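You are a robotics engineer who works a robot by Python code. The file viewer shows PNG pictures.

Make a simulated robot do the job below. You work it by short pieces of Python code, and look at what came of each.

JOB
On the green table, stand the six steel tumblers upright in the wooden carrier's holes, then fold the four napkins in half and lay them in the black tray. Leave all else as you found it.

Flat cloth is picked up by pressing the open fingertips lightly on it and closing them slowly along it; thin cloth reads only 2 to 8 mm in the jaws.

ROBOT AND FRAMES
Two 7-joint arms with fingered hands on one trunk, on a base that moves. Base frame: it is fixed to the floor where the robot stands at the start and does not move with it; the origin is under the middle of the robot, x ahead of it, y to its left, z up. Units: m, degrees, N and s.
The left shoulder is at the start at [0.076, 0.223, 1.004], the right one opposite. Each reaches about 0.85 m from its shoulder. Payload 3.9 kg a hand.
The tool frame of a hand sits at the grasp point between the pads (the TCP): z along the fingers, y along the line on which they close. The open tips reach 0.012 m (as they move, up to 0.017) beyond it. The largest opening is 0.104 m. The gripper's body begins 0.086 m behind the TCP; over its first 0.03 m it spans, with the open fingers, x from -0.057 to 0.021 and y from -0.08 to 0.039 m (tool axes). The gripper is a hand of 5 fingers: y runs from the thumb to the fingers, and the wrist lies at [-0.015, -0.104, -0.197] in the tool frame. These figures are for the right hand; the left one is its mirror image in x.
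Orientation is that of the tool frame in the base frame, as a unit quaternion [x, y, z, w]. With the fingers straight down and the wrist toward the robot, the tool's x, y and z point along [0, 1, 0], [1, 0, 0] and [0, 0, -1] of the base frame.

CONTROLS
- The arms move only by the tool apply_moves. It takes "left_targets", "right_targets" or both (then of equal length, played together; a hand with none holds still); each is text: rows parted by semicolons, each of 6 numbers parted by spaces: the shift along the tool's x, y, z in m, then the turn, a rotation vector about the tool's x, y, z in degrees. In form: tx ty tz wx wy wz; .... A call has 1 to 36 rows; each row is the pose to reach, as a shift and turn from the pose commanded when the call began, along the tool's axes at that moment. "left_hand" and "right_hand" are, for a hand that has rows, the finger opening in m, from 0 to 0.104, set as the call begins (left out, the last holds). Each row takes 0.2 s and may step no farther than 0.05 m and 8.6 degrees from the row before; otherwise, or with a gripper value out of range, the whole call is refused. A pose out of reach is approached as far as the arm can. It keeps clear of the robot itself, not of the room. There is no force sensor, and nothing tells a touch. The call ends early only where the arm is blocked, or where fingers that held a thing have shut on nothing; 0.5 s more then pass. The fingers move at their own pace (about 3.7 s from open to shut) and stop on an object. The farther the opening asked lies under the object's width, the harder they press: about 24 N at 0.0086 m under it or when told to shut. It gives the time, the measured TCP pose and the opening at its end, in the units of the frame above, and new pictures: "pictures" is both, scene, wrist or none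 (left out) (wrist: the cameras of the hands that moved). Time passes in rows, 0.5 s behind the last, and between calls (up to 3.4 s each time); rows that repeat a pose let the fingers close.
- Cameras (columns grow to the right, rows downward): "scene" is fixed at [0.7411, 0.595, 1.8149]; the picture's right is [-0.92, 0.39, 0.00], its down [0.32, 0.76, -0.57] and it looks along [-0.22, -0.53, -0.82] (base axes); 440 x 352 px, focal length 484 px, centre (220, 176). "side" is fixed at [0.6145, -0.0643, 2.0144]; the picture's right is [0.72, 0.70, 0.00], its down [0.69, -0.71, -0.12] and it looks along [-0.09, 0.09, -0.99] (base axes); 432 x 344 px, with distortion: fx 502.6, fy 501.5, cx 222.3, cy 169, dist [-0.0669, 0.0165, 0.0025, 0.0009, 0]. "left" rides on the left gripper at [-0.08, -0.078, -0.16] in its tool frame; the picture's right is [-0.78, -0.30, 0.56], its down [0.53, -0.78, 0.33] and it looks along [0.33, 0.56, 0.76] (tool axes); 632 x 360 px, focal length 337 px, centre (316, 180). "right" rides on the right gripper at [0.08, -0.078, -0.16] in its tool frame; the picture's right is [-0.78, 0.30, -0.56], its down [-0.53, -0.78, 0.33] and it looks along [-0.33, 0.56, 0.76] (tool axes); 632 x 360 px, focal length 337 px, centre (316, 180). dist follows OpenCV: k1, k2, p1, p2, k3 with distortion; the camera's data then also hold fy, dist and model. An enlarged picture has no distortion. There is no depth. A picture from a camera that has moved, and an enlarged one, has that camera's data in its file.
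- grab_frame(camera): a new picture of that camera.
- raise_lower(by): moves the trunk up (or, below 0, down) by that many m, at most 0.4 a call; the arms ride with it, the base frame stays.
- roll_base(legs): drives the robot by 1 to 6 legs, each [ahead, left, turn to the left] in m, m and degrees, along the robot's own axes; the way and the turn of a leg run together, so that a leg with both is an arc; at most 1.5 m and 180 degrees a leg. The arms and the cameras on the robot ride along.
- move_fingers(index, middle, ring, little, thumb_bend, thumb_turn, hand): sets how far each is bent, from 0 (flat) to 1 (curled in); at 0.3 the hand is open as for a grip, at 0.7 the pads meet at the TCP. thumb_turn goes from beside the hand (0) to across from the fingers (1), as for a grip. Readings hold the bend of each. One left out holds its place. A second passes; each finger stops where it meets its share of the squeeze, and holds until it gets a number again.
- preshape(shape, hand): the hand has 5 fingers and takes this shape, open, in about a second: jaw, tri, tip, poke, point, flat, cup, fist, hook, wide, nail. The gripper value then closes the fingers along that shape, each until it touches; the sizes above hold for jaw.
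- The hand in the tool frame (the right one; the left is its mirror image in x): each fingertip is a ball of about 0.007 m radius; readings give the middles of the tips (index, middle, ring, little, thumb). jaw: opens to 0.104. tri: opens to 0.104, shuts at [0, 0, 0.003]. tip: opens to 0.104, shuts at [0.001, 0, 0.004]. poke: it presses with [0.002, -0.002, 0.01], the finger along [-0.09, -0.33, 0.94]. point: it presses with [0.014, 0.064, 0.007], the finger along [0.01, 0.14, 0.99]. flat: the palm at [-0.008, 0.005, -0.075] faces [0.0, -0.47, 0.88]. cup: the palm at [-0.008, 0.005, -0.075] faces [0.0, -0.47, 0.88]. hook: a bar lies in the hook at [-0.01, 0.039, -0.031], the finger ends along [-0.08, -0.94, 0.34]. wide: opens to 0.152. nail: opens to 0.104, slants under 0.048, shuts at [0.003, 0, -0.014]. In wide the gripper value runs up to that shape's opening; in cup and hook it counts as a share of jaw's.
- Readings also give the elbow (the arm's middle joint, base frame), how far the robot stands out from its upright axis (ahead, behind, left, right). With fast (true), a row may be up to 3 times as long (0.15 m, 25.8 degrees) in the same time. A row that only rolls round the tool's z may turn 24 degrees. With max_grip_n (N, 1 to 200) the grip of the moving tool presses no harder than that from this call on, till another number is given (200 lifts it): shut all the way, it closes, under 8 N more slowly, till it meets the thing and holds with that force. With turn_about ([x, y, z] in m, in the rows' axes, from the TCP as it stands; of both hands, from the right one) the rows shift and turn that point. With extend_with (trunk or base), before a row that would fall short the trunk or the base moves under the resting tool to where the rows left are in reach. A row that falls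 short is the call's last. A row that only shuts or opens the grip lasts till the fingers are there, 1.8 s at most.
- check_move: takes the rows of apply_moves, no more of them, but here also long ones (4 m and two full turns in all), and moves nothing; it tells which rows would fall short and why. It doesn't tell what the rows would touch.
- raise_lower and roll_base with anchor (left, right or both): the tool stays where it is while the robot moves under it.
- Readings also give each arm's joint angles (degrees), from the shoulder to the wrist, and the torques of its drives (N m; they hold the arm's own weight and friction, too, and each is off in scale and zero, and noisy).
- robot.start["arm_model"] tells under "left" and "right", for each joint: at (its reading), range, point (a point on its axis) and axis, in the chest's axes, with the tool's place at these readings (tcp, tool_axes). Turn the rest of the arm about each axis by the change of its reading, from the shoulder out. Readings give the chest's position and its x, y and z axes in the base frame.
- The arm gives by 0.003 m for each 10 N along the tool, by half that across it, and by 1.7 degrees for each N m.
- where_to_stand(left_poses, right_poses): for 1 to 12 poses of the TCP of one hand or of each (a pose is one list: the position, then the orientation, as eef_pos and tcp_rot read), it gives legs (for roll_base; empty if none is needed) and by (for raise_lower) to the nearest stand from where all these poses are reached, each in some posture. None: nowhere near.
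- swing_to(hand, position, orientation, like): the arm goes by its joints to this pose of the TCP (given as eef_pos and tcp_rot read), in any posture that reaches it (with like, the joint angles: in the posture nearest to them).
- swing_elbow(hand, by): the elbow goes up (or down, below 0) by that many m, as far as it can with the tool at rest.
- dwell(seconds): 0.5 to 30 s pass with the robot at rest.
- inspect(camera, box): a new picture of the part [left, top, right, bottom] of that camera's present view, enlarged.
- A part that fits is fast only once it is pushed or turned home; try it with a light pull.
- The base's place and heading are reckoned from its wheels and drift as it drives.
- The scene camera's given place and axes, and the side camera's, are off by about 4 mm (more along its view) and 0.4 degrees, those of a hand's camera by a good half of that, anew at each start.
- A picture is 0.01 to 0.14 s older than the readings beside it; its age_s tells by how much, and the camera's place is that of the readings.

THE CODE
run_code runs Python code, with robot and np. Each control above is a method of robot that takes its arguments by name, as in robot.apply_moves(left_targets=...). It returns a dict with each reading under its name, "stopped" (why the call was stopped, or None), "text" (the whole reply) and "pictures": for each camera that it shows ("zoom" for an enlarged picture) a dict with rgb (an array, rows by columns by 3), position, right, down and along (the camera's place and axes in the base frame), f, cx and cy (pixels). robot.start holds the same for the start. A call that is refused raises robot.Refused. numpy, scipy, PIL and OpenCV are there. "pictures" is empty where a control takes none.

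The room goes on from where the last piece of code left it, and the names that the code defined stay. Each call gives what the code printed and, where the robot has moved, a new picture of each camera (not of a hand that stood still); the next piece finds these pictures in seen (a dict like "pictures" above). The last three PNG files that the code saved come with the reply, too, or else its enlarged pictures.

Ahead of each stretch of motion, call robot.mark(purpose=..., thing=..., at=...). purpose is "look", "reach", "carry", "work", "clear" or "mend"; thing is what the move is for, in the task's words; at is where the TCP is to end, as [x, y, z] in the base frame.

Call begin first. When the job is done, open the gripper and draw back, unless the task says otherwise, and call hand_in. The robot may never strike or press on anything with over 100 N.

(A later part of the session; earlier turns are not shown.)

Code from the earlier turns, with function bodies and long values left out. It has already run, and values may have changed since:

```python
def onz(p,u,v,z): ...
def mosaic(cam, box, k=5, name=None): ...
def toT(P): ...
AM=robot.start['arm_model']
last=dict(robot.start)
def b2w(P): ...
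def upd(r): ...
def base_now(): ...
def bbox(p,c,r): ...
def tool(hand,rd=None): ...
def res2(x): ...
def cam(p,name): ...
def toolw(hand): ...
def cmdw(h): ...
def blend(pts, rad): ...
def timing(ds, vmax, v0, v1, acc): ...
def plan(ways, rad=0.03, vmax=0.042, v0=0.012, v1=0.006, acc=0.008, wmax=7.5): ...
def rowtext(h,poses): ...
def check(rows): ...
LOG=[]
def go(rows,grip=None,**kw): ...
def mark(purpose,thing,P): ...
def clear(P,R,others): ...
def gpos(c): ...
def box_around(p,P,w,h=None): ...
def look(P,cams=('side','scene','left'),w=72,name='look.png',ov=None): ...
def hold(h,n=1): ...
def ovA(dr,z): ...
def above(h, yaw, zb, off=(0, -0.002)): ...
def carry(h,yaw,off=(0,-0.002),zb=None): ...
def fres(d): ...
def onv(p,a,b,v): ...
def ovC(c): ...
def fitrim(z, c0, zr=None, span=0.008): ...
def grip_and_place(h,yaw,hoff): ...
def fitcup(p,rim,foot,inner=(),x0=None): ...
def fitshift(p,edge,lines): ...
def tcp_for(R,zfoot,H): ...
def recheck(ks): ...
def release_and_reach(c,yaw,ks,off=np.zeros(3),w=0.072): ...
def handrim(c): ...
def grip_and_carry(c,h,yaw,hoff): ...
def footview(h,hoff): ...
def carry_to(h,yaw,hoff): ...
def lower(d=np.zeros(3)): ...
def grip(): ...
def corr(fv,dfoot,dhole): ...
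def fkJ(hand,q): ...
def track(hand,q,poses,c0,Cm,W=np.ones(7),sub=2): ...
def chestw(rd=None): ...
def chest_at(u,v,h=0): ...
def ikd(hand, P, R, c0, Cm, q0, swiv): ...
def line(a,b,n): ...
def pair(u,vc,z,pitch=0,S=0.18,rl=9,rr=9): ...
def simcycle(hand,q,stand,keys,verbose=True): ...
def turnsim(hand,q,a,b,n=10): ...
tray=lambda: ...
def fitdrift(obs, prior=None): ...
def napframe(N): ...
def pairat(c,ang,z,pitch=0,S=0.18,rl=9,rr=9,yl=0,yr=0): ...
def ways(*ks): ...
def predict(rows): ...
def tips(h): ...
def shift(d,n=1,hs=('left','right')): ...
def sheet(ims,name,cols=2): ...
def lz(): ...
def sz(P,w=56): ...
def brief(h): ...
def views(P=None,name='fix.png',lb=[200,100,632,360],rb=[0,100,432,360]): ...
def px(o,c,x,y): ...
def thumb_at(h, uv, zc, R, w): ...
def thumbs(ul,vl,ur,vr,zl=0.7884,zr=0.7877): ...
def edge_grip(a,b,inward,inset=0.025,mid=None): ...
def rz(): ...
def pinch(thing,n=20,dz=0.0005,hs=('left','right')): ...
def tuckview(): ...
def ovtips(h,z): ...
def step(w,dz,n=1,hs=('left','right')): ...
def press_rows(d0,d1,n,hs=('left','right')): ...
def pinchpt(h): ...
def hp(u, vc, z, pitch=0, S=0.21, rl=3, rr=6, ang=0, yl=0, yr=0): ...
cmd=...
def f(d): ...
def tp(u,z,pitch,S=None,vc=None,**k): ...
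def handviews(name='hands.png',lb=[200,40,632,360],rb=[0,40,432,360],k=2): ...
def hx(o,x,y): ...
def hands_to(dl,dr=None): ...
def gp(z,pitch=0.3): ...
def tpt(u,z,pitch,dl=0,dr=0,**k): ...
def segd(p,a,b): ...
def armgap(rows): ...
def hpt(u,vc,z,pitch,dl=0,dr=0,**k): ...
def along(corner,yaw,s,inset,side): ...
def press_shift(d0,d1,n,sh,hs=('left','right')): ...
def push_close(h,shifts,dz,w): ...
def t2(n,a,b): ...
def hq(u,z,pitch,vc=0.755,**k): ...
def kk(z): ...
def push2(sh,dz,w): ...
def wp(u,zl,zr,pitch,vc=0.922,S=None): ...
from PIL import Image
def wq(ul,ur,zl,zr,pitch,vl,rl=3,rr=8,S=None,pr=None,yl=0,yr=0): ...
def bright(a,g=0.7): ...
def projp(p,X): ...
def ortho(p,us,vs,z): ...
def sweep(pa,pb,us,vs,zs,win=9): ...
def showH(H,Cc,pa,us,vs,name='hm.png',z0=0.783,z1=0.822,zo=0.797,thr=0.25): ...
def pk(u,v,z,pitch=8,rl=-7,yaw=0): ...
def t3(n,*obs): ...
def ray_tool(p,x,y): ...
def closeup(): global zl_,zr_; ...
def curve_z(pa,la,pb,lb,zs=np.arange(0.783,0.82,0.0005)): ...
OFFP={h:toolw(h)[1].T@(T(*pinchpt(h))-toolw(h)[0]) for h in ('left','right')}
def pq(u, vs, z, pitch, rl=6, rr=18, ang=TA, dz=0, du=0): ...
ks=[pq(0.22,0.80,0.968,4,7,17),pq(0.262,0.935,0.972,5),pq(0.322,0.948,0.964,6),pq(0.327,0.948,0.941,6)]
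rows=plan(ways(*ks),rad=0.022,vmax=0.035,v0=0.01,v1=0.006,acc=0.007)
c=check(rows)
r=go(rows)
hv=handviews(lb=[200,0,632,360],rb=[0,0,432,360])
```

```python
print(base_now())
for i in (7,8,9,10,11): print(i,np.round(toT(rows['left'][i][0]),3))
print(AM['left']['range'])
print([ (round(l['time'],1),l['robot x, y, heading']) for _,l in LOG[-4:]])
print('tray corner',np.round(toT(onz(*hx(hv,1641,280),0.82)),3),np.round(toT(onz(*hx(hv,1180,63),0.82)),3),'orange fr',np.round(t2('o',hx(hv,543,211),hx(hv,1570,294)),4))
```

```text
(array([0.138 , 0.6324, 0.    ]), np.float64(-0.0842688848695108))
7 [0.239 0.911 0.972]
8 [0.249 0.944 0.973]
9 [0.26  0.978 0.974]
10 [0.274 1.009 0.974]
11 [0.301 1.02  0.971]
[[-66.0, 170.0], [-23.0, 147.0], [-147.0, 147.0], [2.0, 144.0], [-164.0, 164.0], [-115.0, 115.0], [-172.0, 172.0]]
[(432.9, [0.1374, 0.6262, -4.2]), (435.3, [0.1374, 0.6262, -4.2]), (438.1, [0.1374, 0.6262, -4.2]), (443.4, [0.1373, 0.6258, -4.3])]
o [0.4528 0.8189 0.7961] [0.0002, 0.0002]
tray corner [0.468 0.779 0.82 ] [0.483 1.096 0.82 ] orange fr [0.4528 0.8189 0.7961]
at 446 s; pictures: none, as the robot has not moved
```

```python
mark('mend','pink napkin',toolw('left')[0])
r=upd(robot.swing_elbow(hand='left',by=-0.04)); cmd['left']=tool('left')
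print(r['stopped'], np.round(toT(b2w(last['left_elbow'])),3), pinchpt('left'), last['left_joint angles'])
ks=[pq(0.275,0.880,0.968,15,6,17),pq(0.30,0.915,0.968,15,5,18)]
rows=plan(ways(*ks),rad=0.02,vmax=0.02,v0=0.01,v1=0.008,acc=0.005); predict(rows); print(check(rows)[:200])
o=track('left',last['left_joint angles'],rows['left'],*chestw(),sub=1)
for q,pts in o: print(np.round(q),np.round(toT(pts[3]),3))
```

```text
None [-0.055  1.019  0.921] [0.2464 0.9433 0.968 ] [47.6, 11.6, -8.9, 104.3, 24.9, -102.5, 10.8]
left 6 rows, margin J6 17 elbow end [-0.06  1.04  0.92] elbow vmax 1.035 wrist vmax 1.033
right 6 rows, margin J5 18 elbow end [0.11 0.45 1.13] elbow vmax 0.453 wrist vmax 0.753
cameras apart 0.073
every row is in reach
[ 47.  12.  -9. 104.  24. -98.  10.] [-0.059  1.02   0.917]
[ 45.  12.  -8. 104.  24. -93.   8.] [-0.065  1.022  0.912]
[ 45.  13.  -7. 102.  24. -88.   6.] [-0.068  1.025  0.91 ]
[ 46.  13.  -7. 100.  25. -87.   5.] [-0.065  1.029  0.916]
[ 47.  14.  -6.  97.  25. -86.   4.] [-0.062  1.033  0.92 ]
[ 48.  14.  -6.  96.  26. -85.   3.] [-0.06   1.035  0.923]
at 447 s; pictures: scene, side
```

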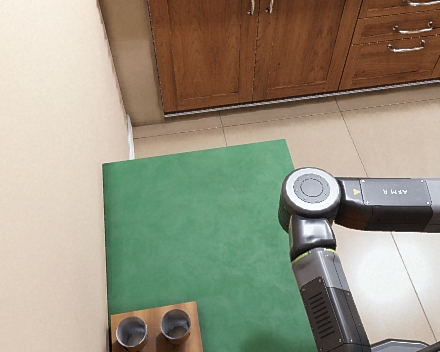

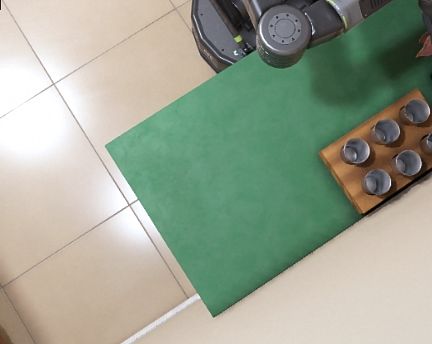

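```python
mark('carry','pink napkin',pq(0.327,0.948,0.941,12)['left'][0])
r=go(rows)
print(pinchpt('left'),pinchpt('right'))
hv=handviews(lb=[200,0,632,360],rb=[0,0,432,360])
ks=[pq(0.324,0.943,0.962,13,4,19),pq(0.327,0.945,0.943,12,4,19)]
rows=plan(ways(*ks),rad=0.012,vmax=0.02,v0=0.01,v1=0.006,acc=0.005); predict(rows); print(check(rows)[:200])
```

```text
left 6 rows; at [0.3077 0.9938 0.9716] off [-0.6 -0.  -0.2] deg 0.1 w 0.0035 q [47.7, 17.0, -8.7, 96.4, 27.6, -84.4, 5.5] elbow [-0.065  1.049  0.928]
right 6 rows; at [0.2985 0.8209 0.9716] off [-0.9 -0.6  0.1] deg 0.28 w 0.0 q [92.0, 17.0, -90.9, 95.8, -145.6, 74.6, -78.3] elbow [0.108 0.451 1.13 ]
["left joints allow a turn about the tool's z of: [120.0, -160.0]", "right joints allow a turn about the tool's z of: [130.0, -60.0]"]
[0.3028 0.9918 0.9678] [0.2952 0.8226 0.9681]
left 5 rows, margin J6 32 elbow end [-0.05  1.05  0.94] elbow vmax 1.055 wrist vmax 1.059
right 5 rows, margin J5 19 elbow end [0.11 0.49 1.12] elbow vmax 0.486 wrist vmax 0.779
cameras apart 0.077
every row is in reach
at 449 s; pictures: scene, right, left, side, hands.png
```

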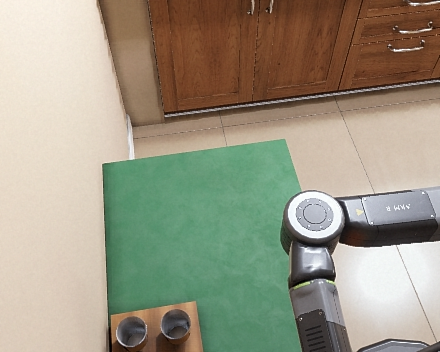

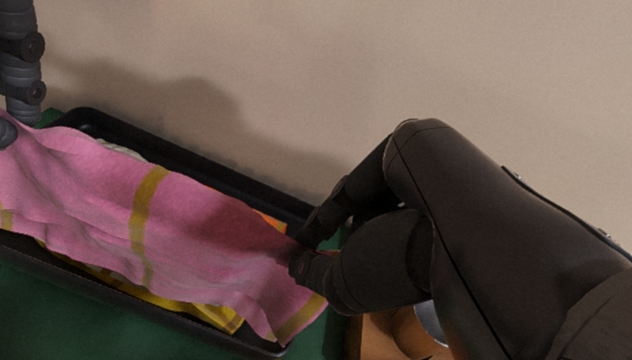

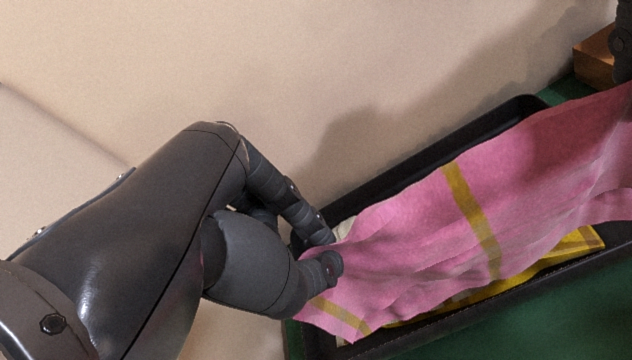

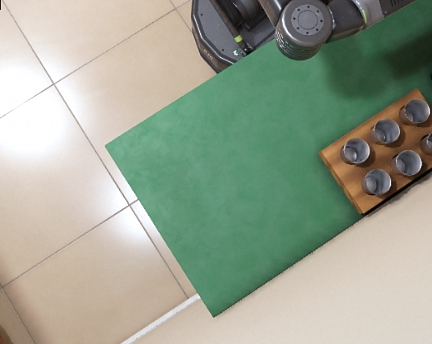

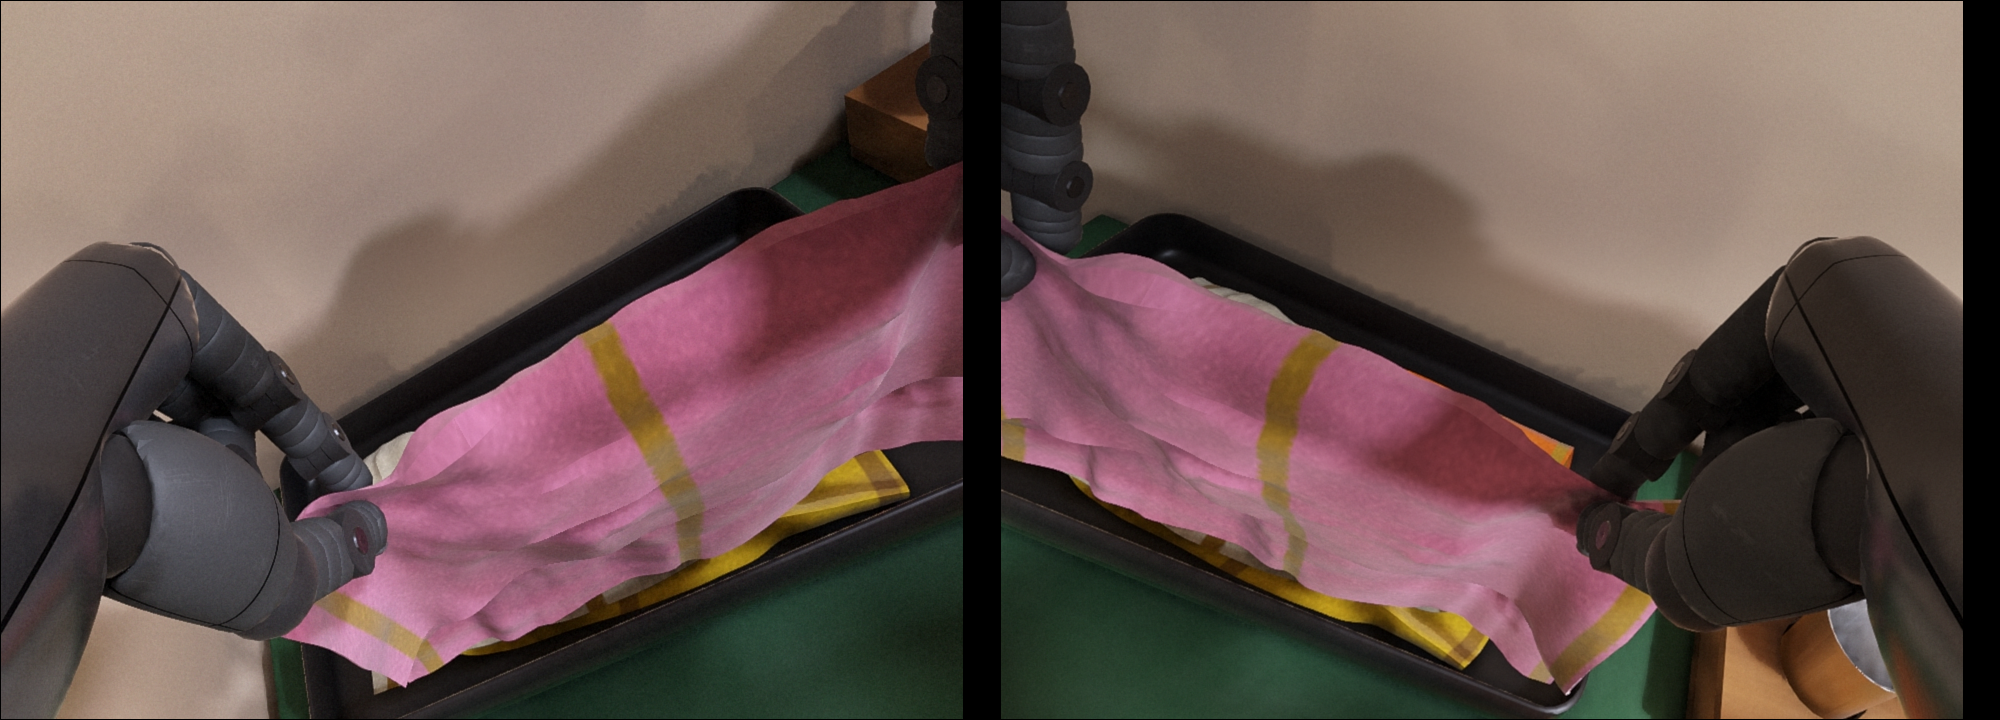

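```python
print(check(rows)); predict(rows)
for h in rows:
    print(h,[tuple(np.round(toT(p[0]+p[1]@OFFP[h]),3)) for p in rows[h]])
    print('now',np.round(toT(pinchpt(h)),3))
hv=handviews(lb=[200,0,632,360],rb=[0,0,432,360])
sc=mosaic('scene',[0,0,440,352],k=2,name='scene.png')
sd=mosaic('side',[0,0,432,344],k=2,name='side.png')
```

```text
every row is in reach
left 5 rows, margin J6 32 elbow end [-0.05  1.05  0.94] elbow vmax 1.055 wrist vmax 1.059
right 5 rows, margin J5 19 elbow end [0.11 0.49 1.12] elbow vmax 0.486 wrist vmax 0.779
cameras apart 0.077
left [(np.float64(0.31), np.float64(0.999), np.float64(0.966)), (np.float64(0.318), np.float64(1.01), np.float64(0.964)), (np.float64(0.326), np.float64(1.019), np.float64(0.959)), (np.float64(0.329), np.float64(1.021), np.float64(0.95)), (np.float64(0.33), np.float64(1.022), np.float64(0.943))]
now [-0.2    1.087  0.968]
right [(np.float64(0.302), np.float64(0.831), np.float64(0.966)), (np.float64(0.311), np.float64(0.841), np.float64(0.964)), (np.float64(0.319), np.float64(0.85), np.float64(0.959)), (np.float64(0.322), np.float64(0.853), np.float64(0.95)), (np.float64(0.323), np.float64(0.853), np.float64(0.943))]
now [-0.17   0.92   0.968]
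at 449 s; pictures: scene, side, hands.png, scene.png, side.png
```

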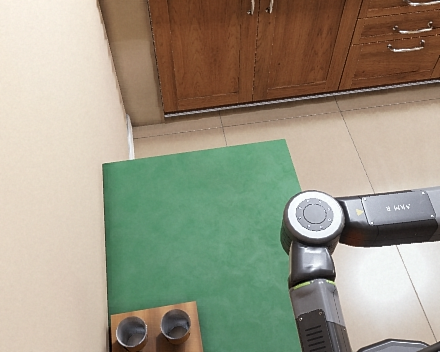

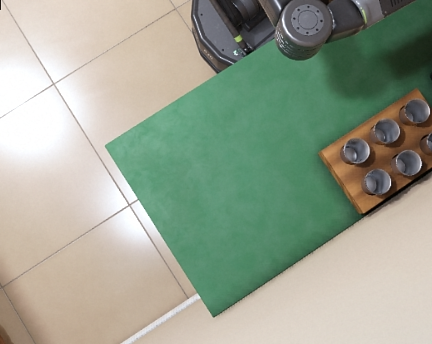

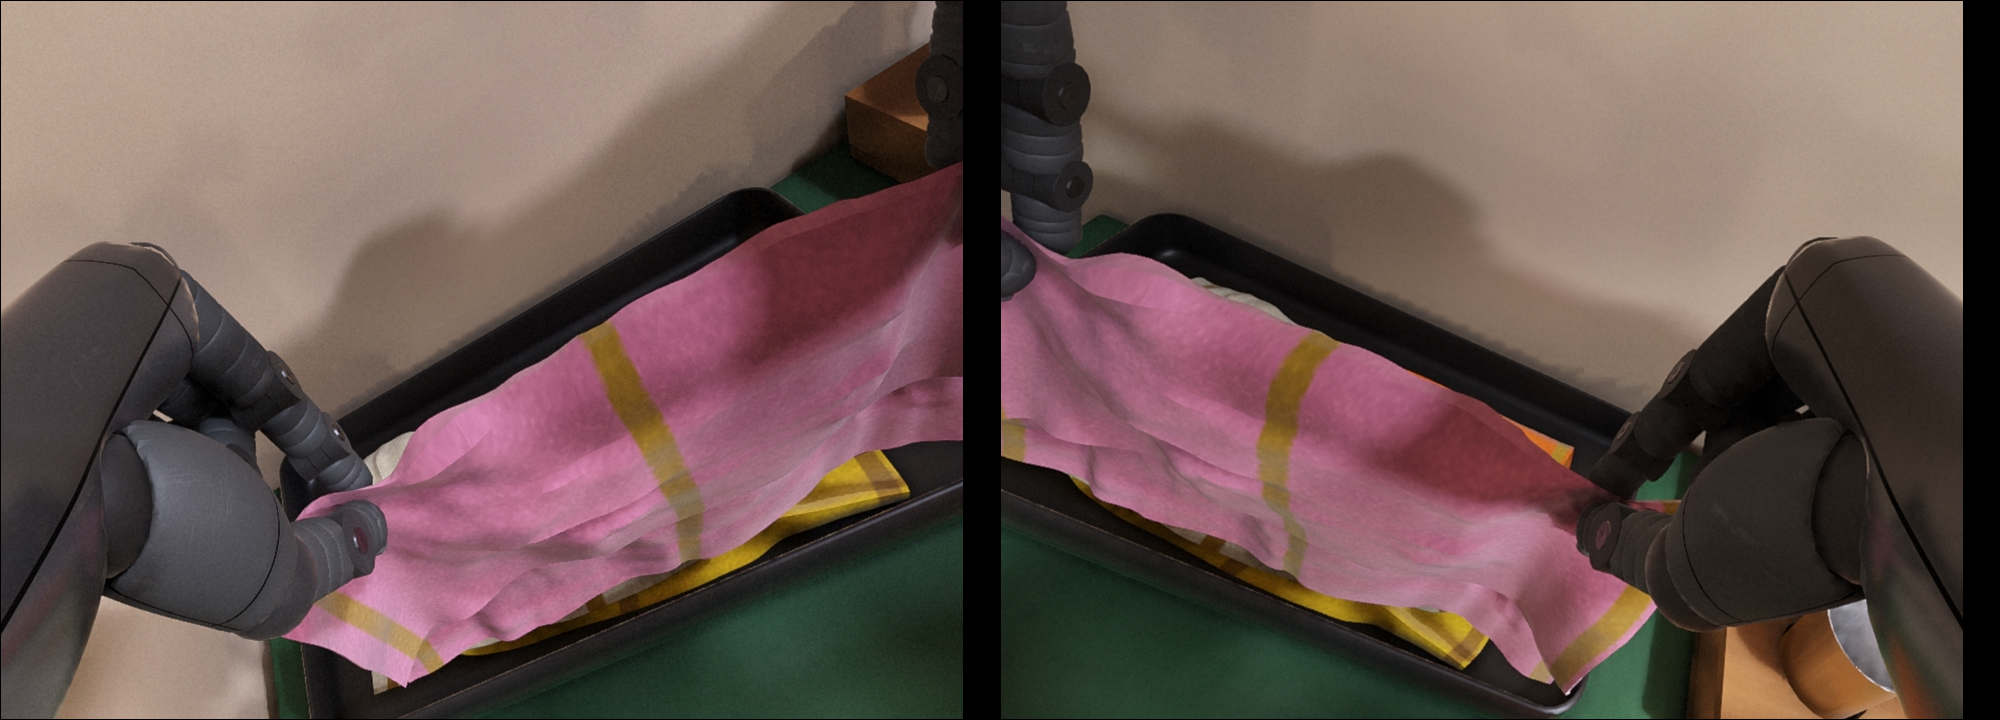

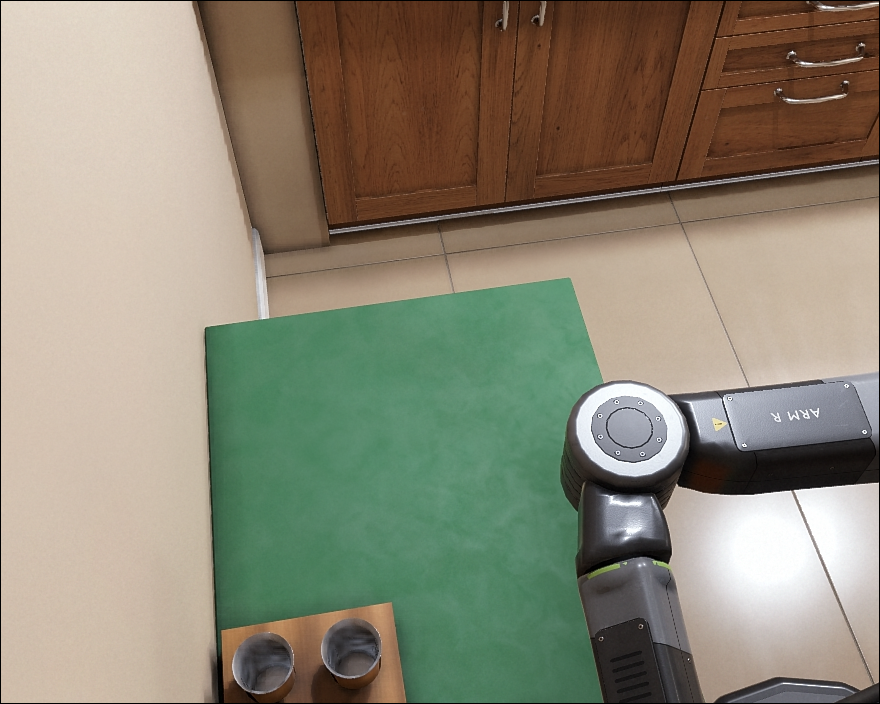

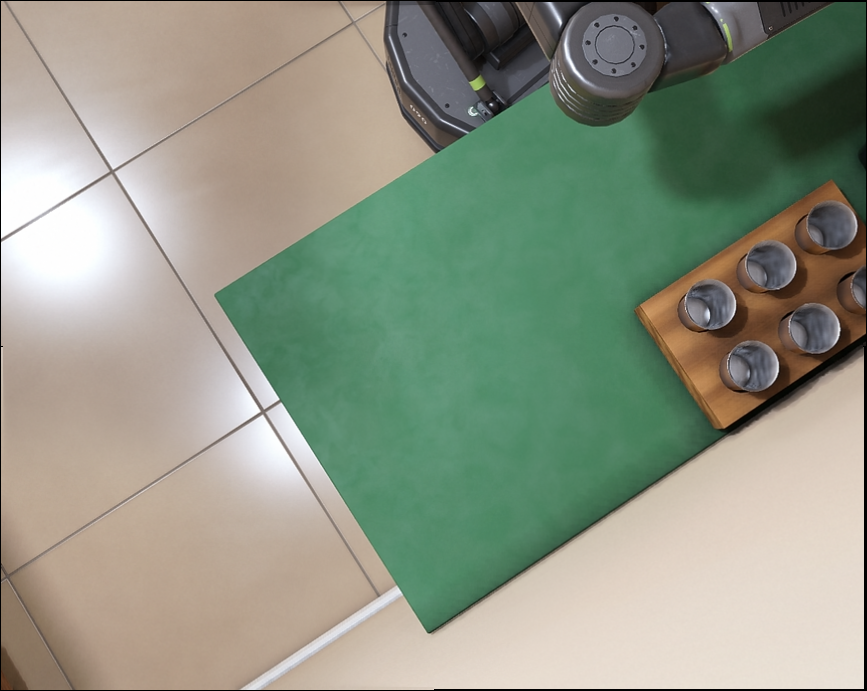

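```python
mark('carry','pink napkin',rows['right'][-1][0])
r=go(rows)
hv=handviews(lb=[200,0,632,360],rb=[0,0,432,360])
for h in ('left','right'): print(h,np.round(toT(b2w(pinchpt(h))),3))
```

```text
left 5 rows; at [0.3346 1.0236 0.9463] off [-0.9 -0.2 -0.3] deg 0.23 w 0.0035 q [50.6, 17.8, -9.1, 85.4, 28.7, -80.0, 0.6] elbow [-0.056  1.054  0.941]
right 5 rows; at [0.3262 0.8506 0.9466] off [-0.4 -0.9  0.4] deg 0.39 w 0.0 q [89.7, 11.4, -91.0, 83.4, -143.9, 67.9, -81.5] elbow [0.109 0.483 1.117]
["left joints allow a turn about the tool's z of: [80.0, -130.0]", "right joints allow a turn about the tool's z of: [80.0, -50.0]"]
left [-0.178  1.128  0.943]
right [-0.148  0.961  0.943]
at 451 s; pictures: scene, right, left, side, hands.png
```

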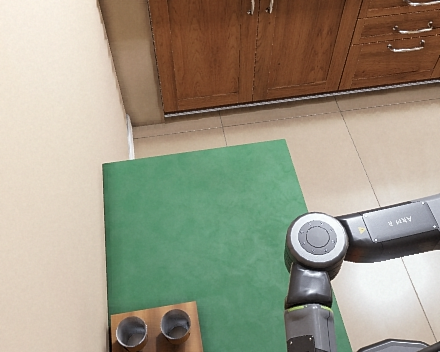

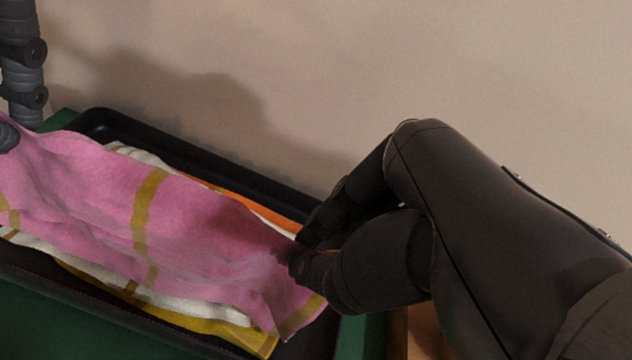

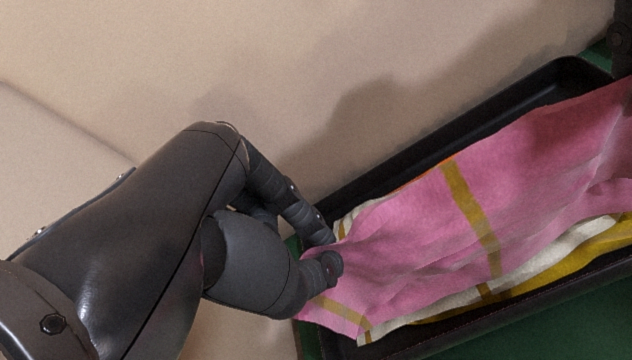

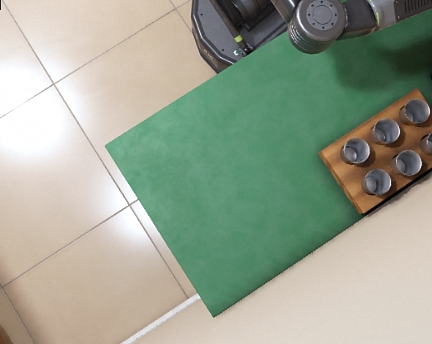

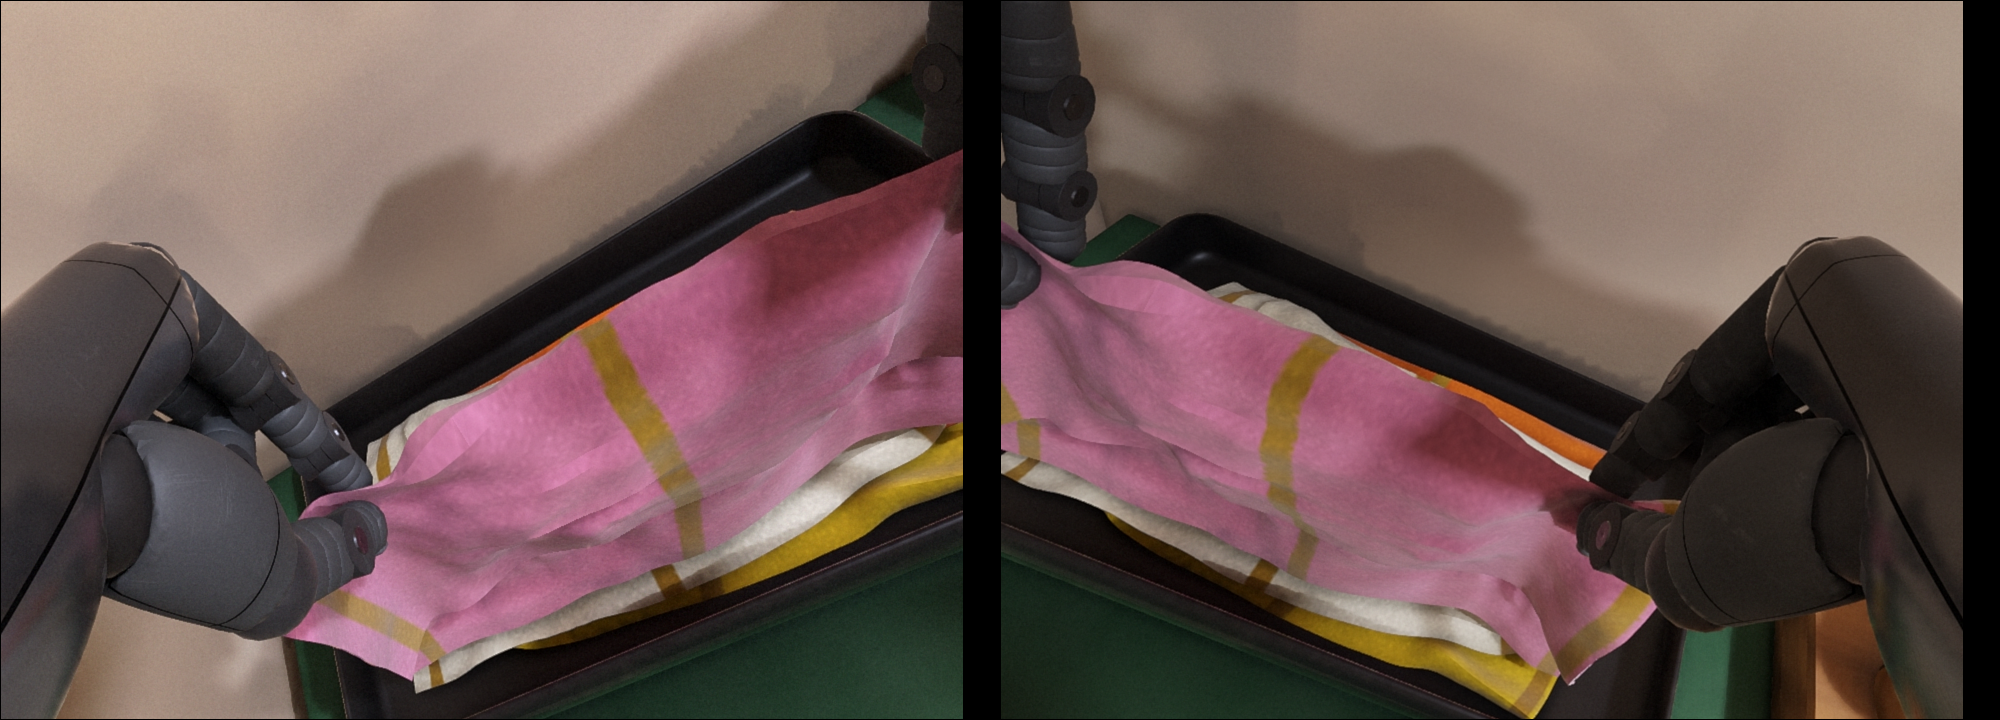

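```python
for h in ('left','right'): print(h,np.round(pinchpt(h),3))
t2('lower mid',hx(hv,694,556),hx(hv,1297,574))
t2('top edge mid',hx(hv,688,503),hx(hv,1297,522))
t2('ridge mid',hx(hv,593,322),hx(hv,1322,338))
t2('white edge mid',hx(hv,677,600),hx(hv,1252,586))
L=cam(mosaic('left',[330,150,632,360],k=4),'left'); R_=cam(mosaic('right',[0,150,340,360],k=4),'right')
Image.fromarray(bright(L['rgb'])).save('l.png'); Image.fromarray(bright(R_['rgb'])).save('r.png')
```

```text
left [0.33  1.022 0.943]
right [0.323 0.852 0.943]
lower mid [0.3298 0.9513 0.8006] [0.0004, 0.0004]
top edge mid [0.3197 0.9449 0.8688] [0.0, 0.0]
ridge mid [0.3296 0.9423 0.9565] [0.0008, 0.0008]
white edge mid [0.3211 0.9661 0.7939] [0.0002, 0.0002]
at 451 s; pictures: l.png, r.png
```

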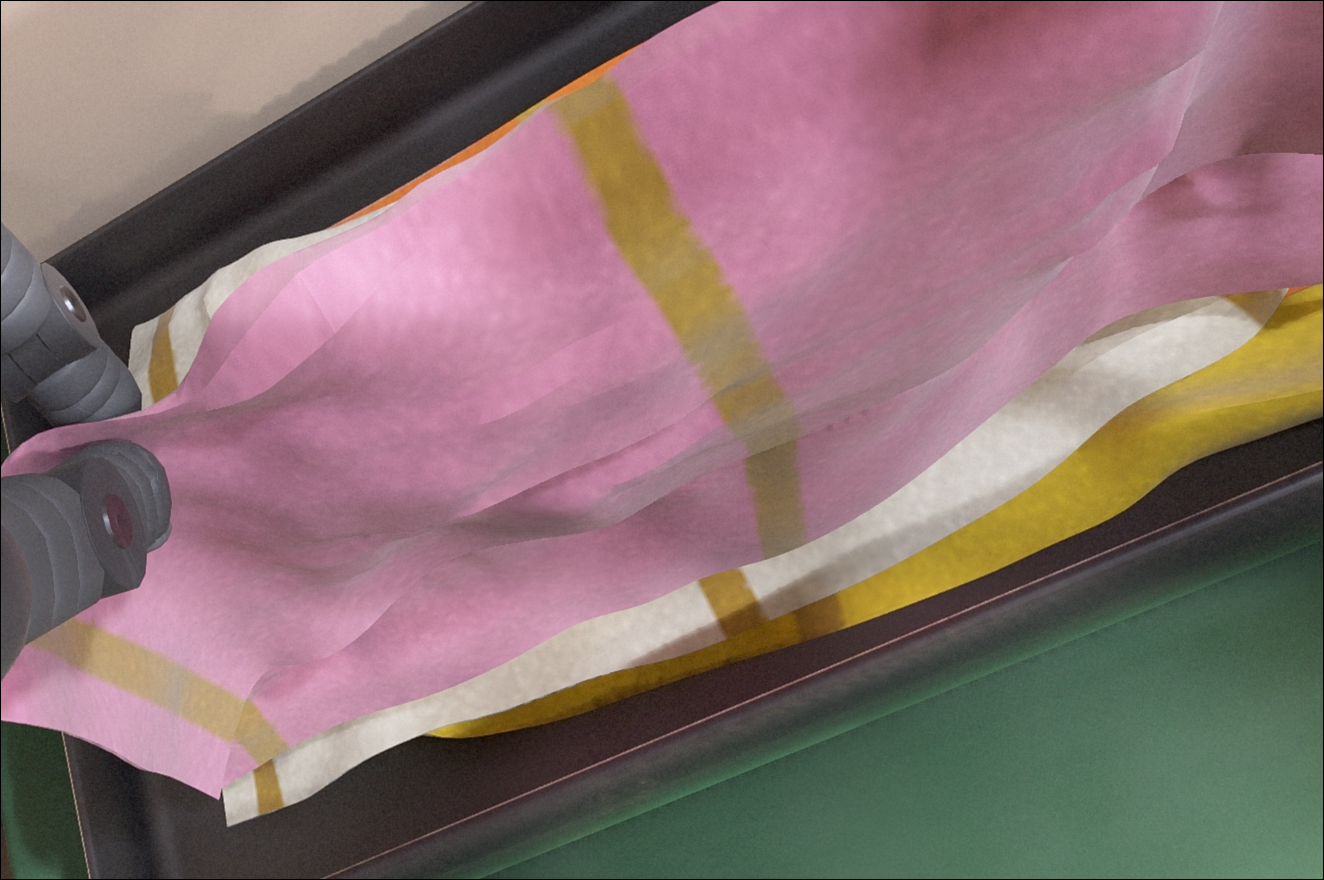

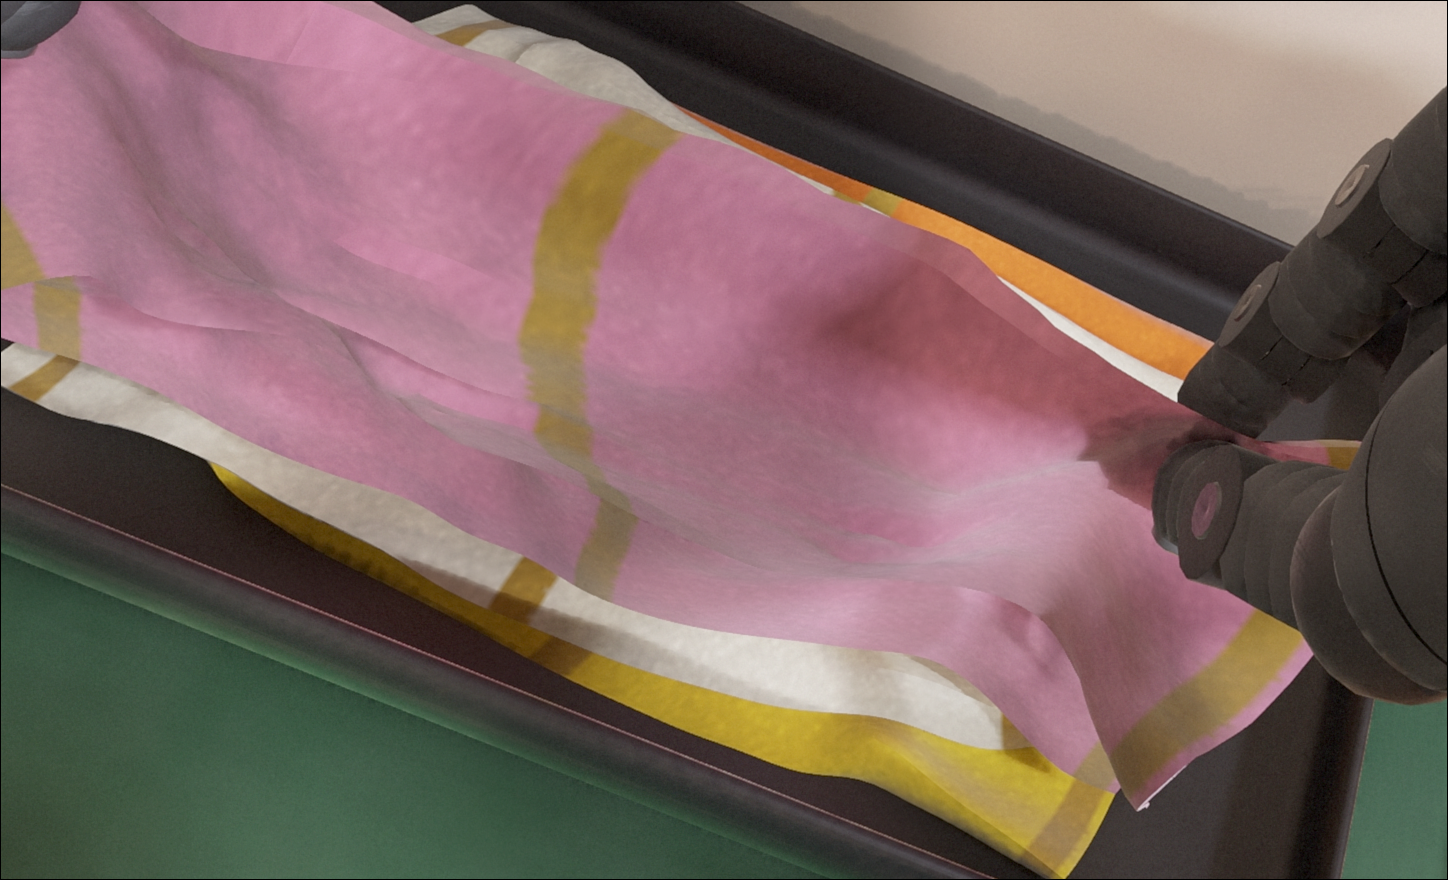

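```python
ks=[pq(0.332,0.945,0.934,12,4,19),pq(0.339,0.945,0.925,12,4,19),pq(0.345,0.945,0.916,12,4,19),pq(0.348,0.945,0.907,12,4,19),pq(0.349,0.945,0.899,12,4,19)]
rows=ways(*ks)
c=check(rows); print(c); predict(rows)
if c.startswith('every'):
    mark('work','pink napkin',rows['right'][-1][0])
    r=go(rows)
    hv=handviews(lb=[200,0,632,360],rb=[0,0,432,360])
    L=cam(mosaic('left',[330,150,632,360],k=4),'left'); R_=cam(mosaic('right',[0,150,340,360],k=4),'right')
    Image.fromarray(bright(L['rgb'])).save('l.png'); Image.fromarray(bright(R_['rgb'])).save('r.png')
    for h in ('left','right'): print(h,np.round(pinchpt(h),3))
```

```text
every row is in reach
left 5 rows, margin J6 37 elbow end [-0.05  1.05  0.94] elbow vmax 1.052 wrist vmax 1.059
right 5 rows, margin J5 17 elbow end [0.11 0.49 1.09] elbow vmax 0.495 wrist vmax 0.779
cameras apart 0.077
left 5 rows; at [0.3566 1.0238 0.9021] off [-0.9  0.1 -0.5] deg 0.31 w 0.0035 q [49.5, 16.3, -10.1, 77.8, 27.8, -72.0, -2.1] elbow [-0.057  1.045  0.934]
right 5 rows; at [0.3477 0.8507 0.902 ] off [-0.9 -0.7 -0.2] deg 0.39 w 0.0 q [85.8, 9.8, -93.1, 76.5, -147.0, 61.8, -81.6] elbow [0.106 0.493 1.094]
["left joints allow a turn about the tool's z of: [70.0, -120.0]", "right joints allow a turn about the tool's z of: [70.0, -50.0]"]
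left [0.351 1.022 0.899]
right [0.344 0.852 0.899]
at 453 s; pictures: scene, right, left, side, hands.png, l.png, r.png
```

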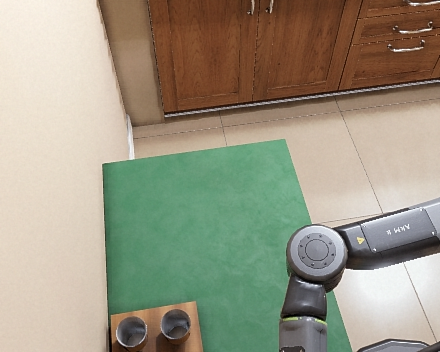

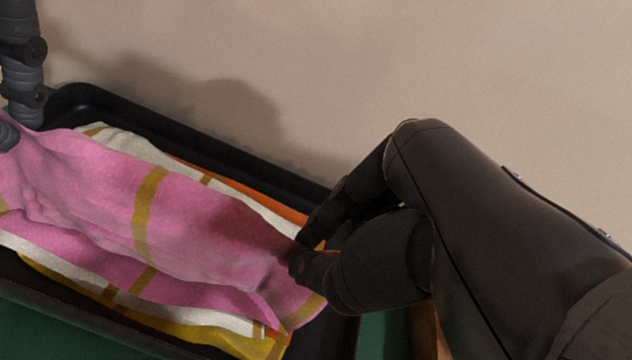

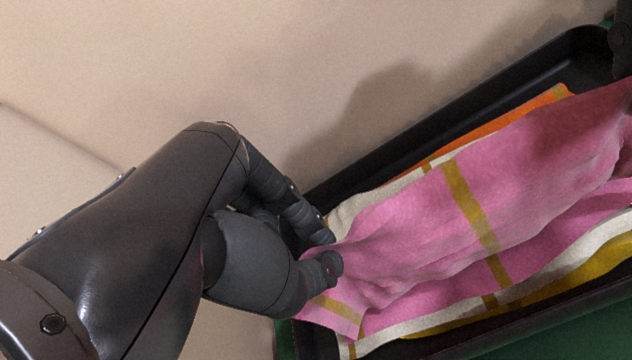

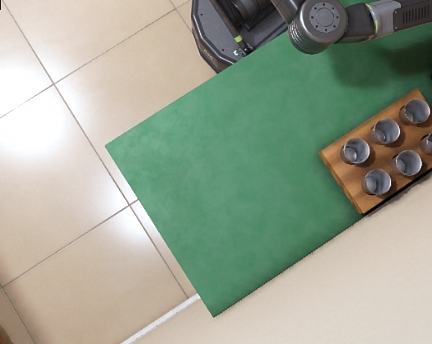

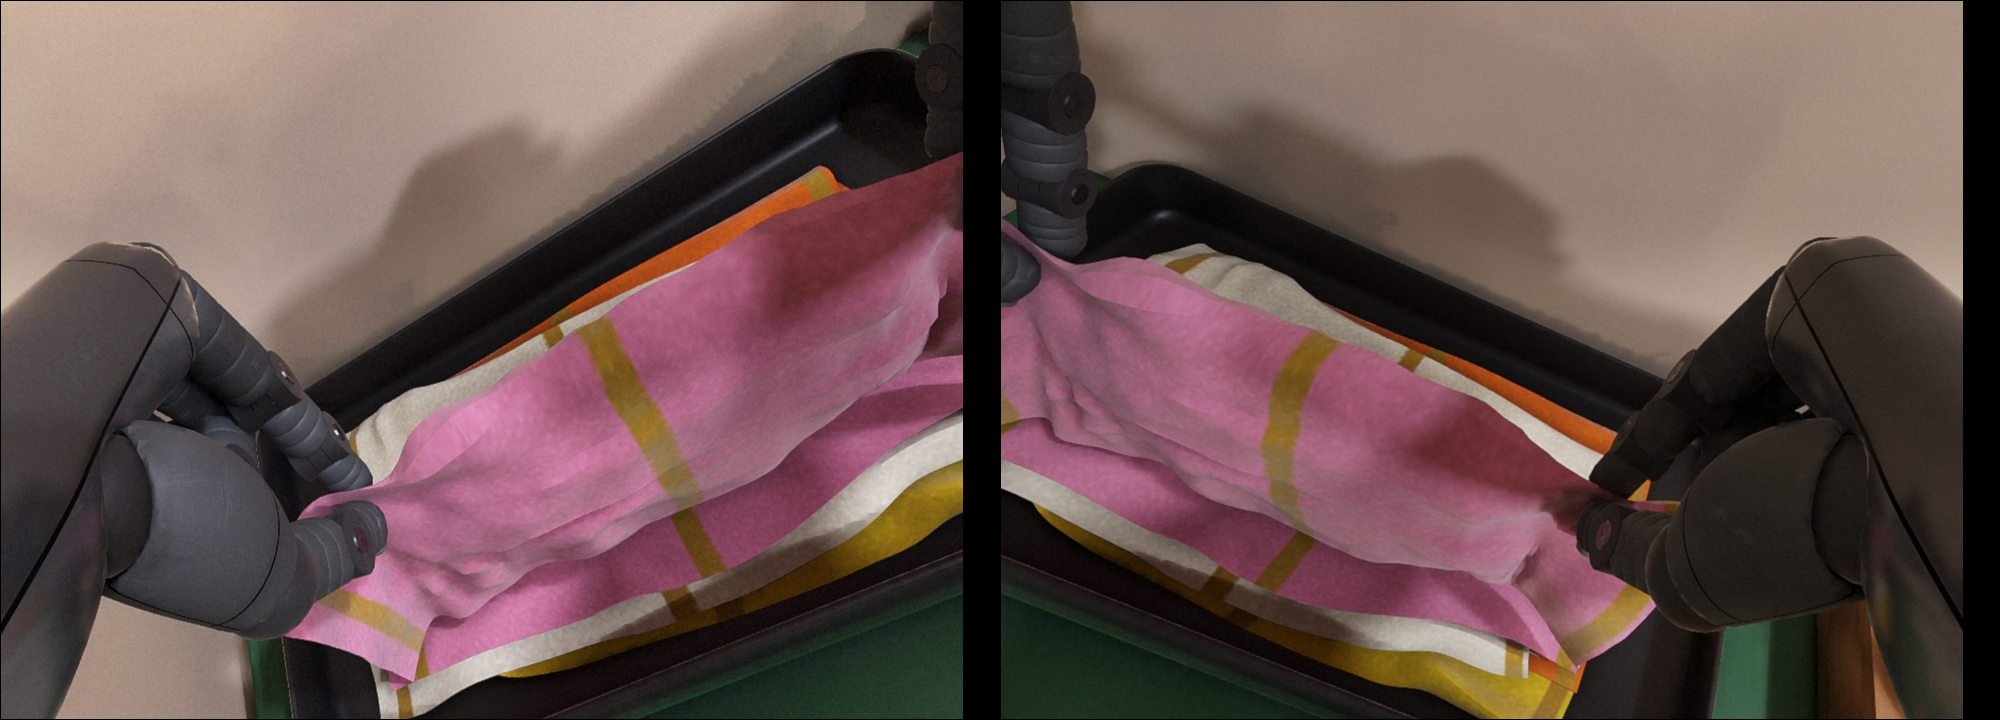

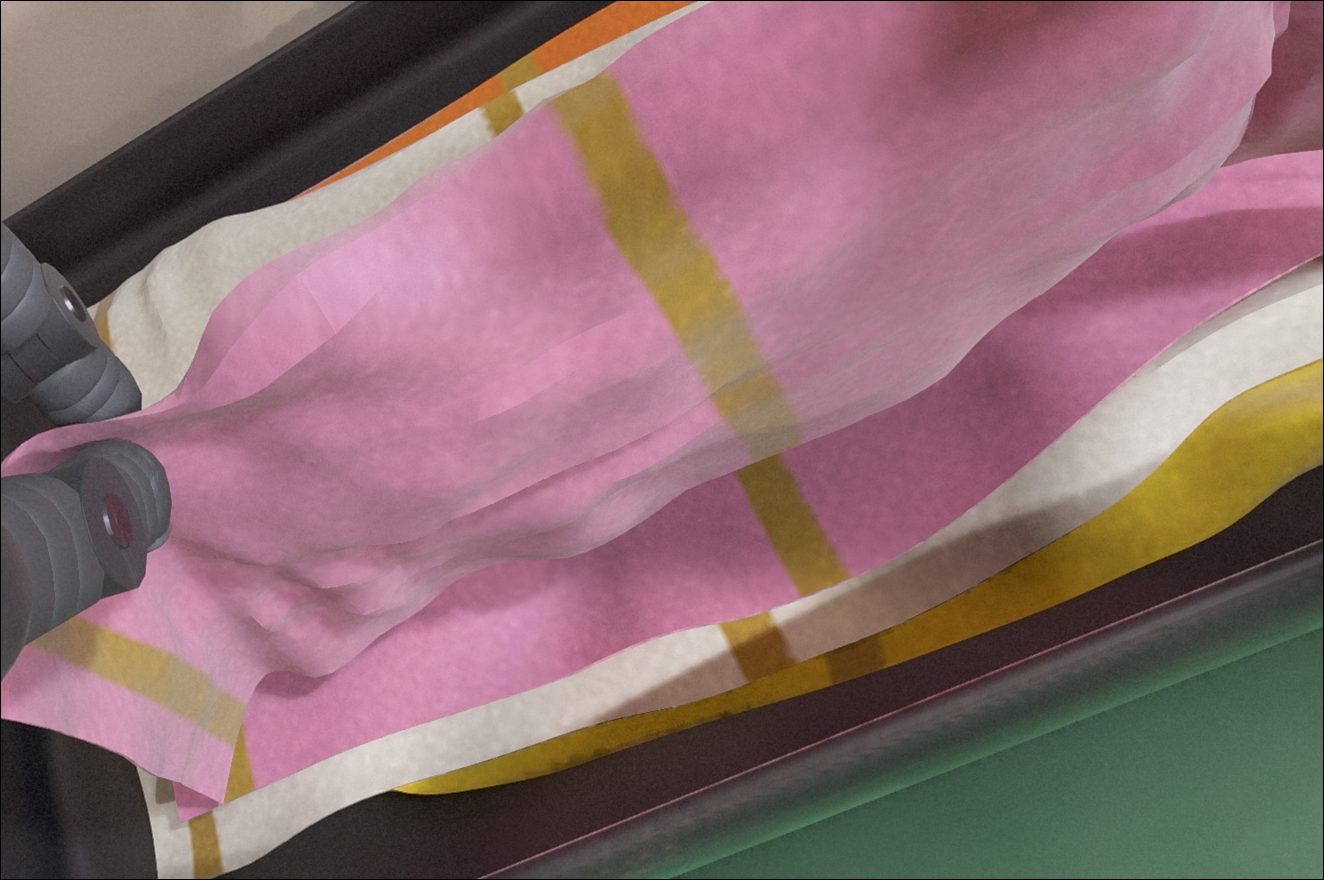

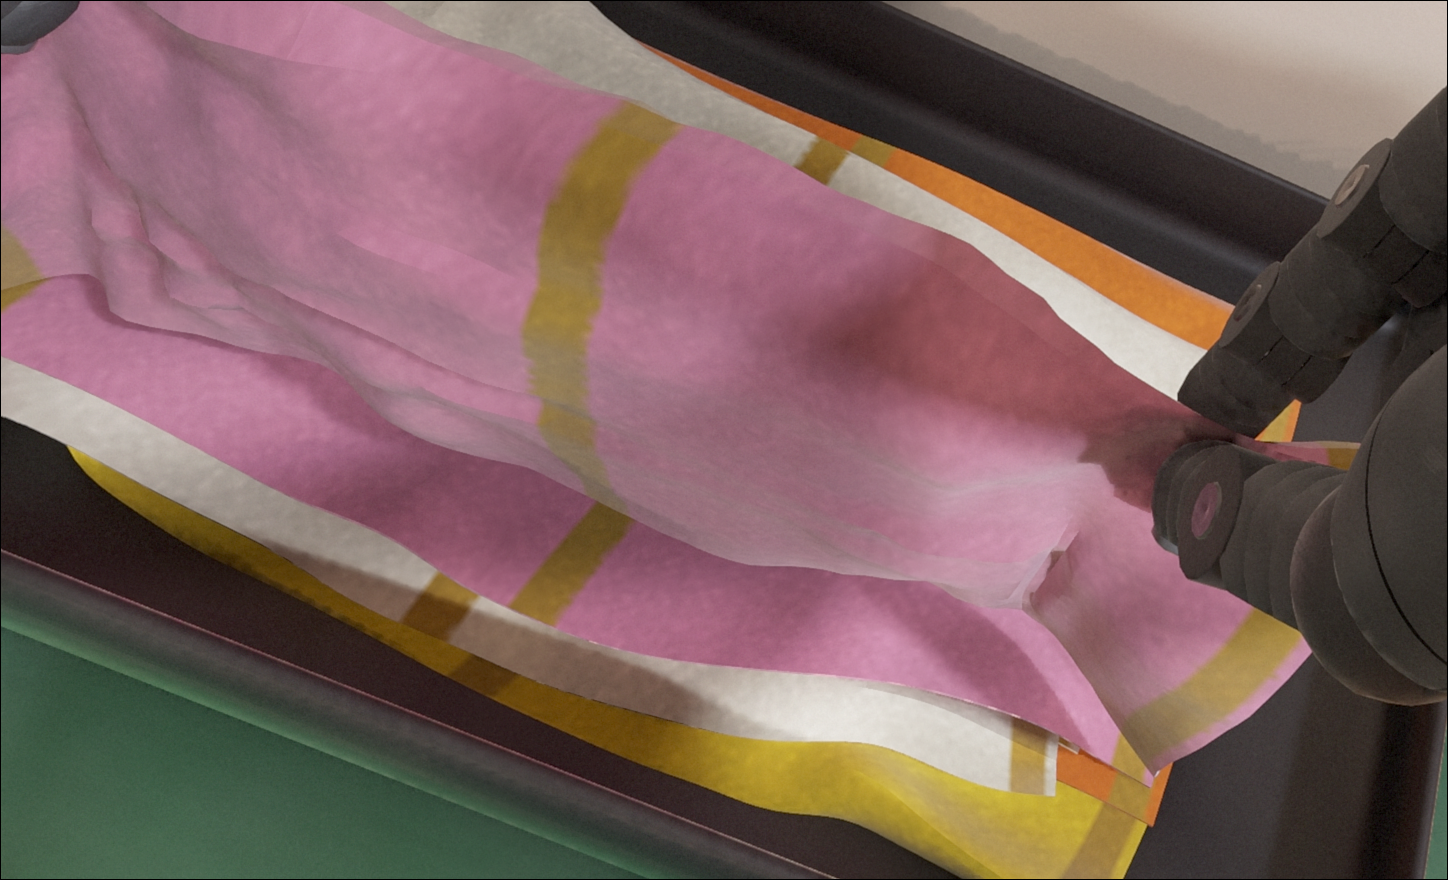

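```python
t2('lower mid',(L,825,586),(R_,533,616))
t2('top mid',(L,775,455),(R_,612,510))
t2('top left stripe',(L,240,722),(R_,20,283))
print('lower left corner',np.round(toT(onz(L,182,821,0.797)),3))
print('lower right corner',np.round(toT(onz(R_,1153,785,0.795)),3))
print('top left corner z.82',np.round(toT(onz(L,222,803,0.82)),3),np.round(toT(onz(L,222,803,0.81)),3))
print('top right corner z.82',np.round(toT(onz(R_,1153,773,0.82)),3),np.round(toT(onz(R_,1153,773,0.81)),3))
for x,y in [(400,738),(560,680),(700,628),(950,520),(1100,400),(1300,265)]: print('lower edge',np.round(toT(onz(L,x,y,0.8)),3))
for x,y in [(700,660),(900,683),(1050,735)]: print('lower edge R',np.round(toT(onz(R_,x,y,0.8)),3))
```

```text
lower mid [0.3299 0.9497 0.792 ] [0.0009, 0.0009]
top mid [0.3469 0.9443 0.8064] [0.0011, 0.0011]
top left stripe [0.3479 1.0511 0.81  ] [0.0009, 0.0009]
lower left corner [0.343 1.075 0.797]
lower right corner [0.336 0.832 0.795]
top left corner z.82 [0.333 1.055 0.82 ] [0.337 1.06  0.81 ]
top right corner z.82 [0.328 0.837 0.82 ] [0.332 0.835 0.81 ]
lower edge [0.337 1.026 0.8  ]
lower edge [0.334 0.996 0.8  ]
lower edge [0.331 0.97  0.8  ]
lower edge [0.329 0.928 0.8  ]
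lower edge [0.335 0.899 0.8  ]
lower edge [0.339 0.865 0.8  ]
lower edge R [0.328 0.918 0.8  ]
lower edge R [0.336 0.884 0.8  ]
lower edge R [0.336 0.854 0.8  ]
at 453 s; pictures: none, as the robot has not moved
```

```python
ks=[pq(0.353,0.947,0.891,12,4,19),pq(0.363,0.948,0.882,12,4,18),pq(0.376,0.948,0.871,12,4,17),pq(0.390,0.947,0.858,12,4,16)]
rows=ways(*ks)
c=check(rows); print(c); predict(rows)
def lr():
    global L,R_
    L=cam(mosaic('left',[300,150,632,360],k=4),'left'); R_=cam(mosaic('right',[0,150,340,360],k=4),'right')
    Image.fromarray(bright(L['rgb'])).save('l.png'); Image.fromarray(bright(R_['rgb'])).save('r.png')
if c.startswith('every'):
    r=go(rows)
    hv=handviews(lb=[200,0,632,360],rb=[0,0,432,360]); lr()
    for h in ('left','right'): print(h,np.round(pinchpt(h),3))
```

```text
every row is in reach
left 4 rows, margin J2 36 elbow end [-0.03  1.03  0.95] elbow vmax 1.044 wrist vmax 1.062
right 4 rows, margin J5 17 elbow end [0.1  0.53 1.08] elbow vmax 0.531 wrist vmax 0.791
cameras apart 0.067
left 4 rows; at [0.3976 1.0259 0.8614] off [-0.8  0.2 -0.2] deg 0.31 w 0.0035 q [53.7, 13.3, -11.4, 61.7, 27.9, -61.2, -7.1] elbow [-0.036  1.03   0.949]
right 4 rows; at [0.3894 0.8529 0.8622] off [-0.2 -0.8  0.9] deg 0.28 w 0.0 q [83.3, 3.7, -95.0, 60.0, -145.7, 53.8, -87.6] elbow [0.101 0.526 1.079]
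["left joints allow a turn about the tool's z of: [40.0, -90.0]", "right joints allow a turn about the tool's z of: [50.0, -40.0]"]
left [0.393 1.024 0.858]
right [0.386 0.854 0.859]
at 455 s; pictures: scene, right, left, side, hands.png, l.png, r.png
```

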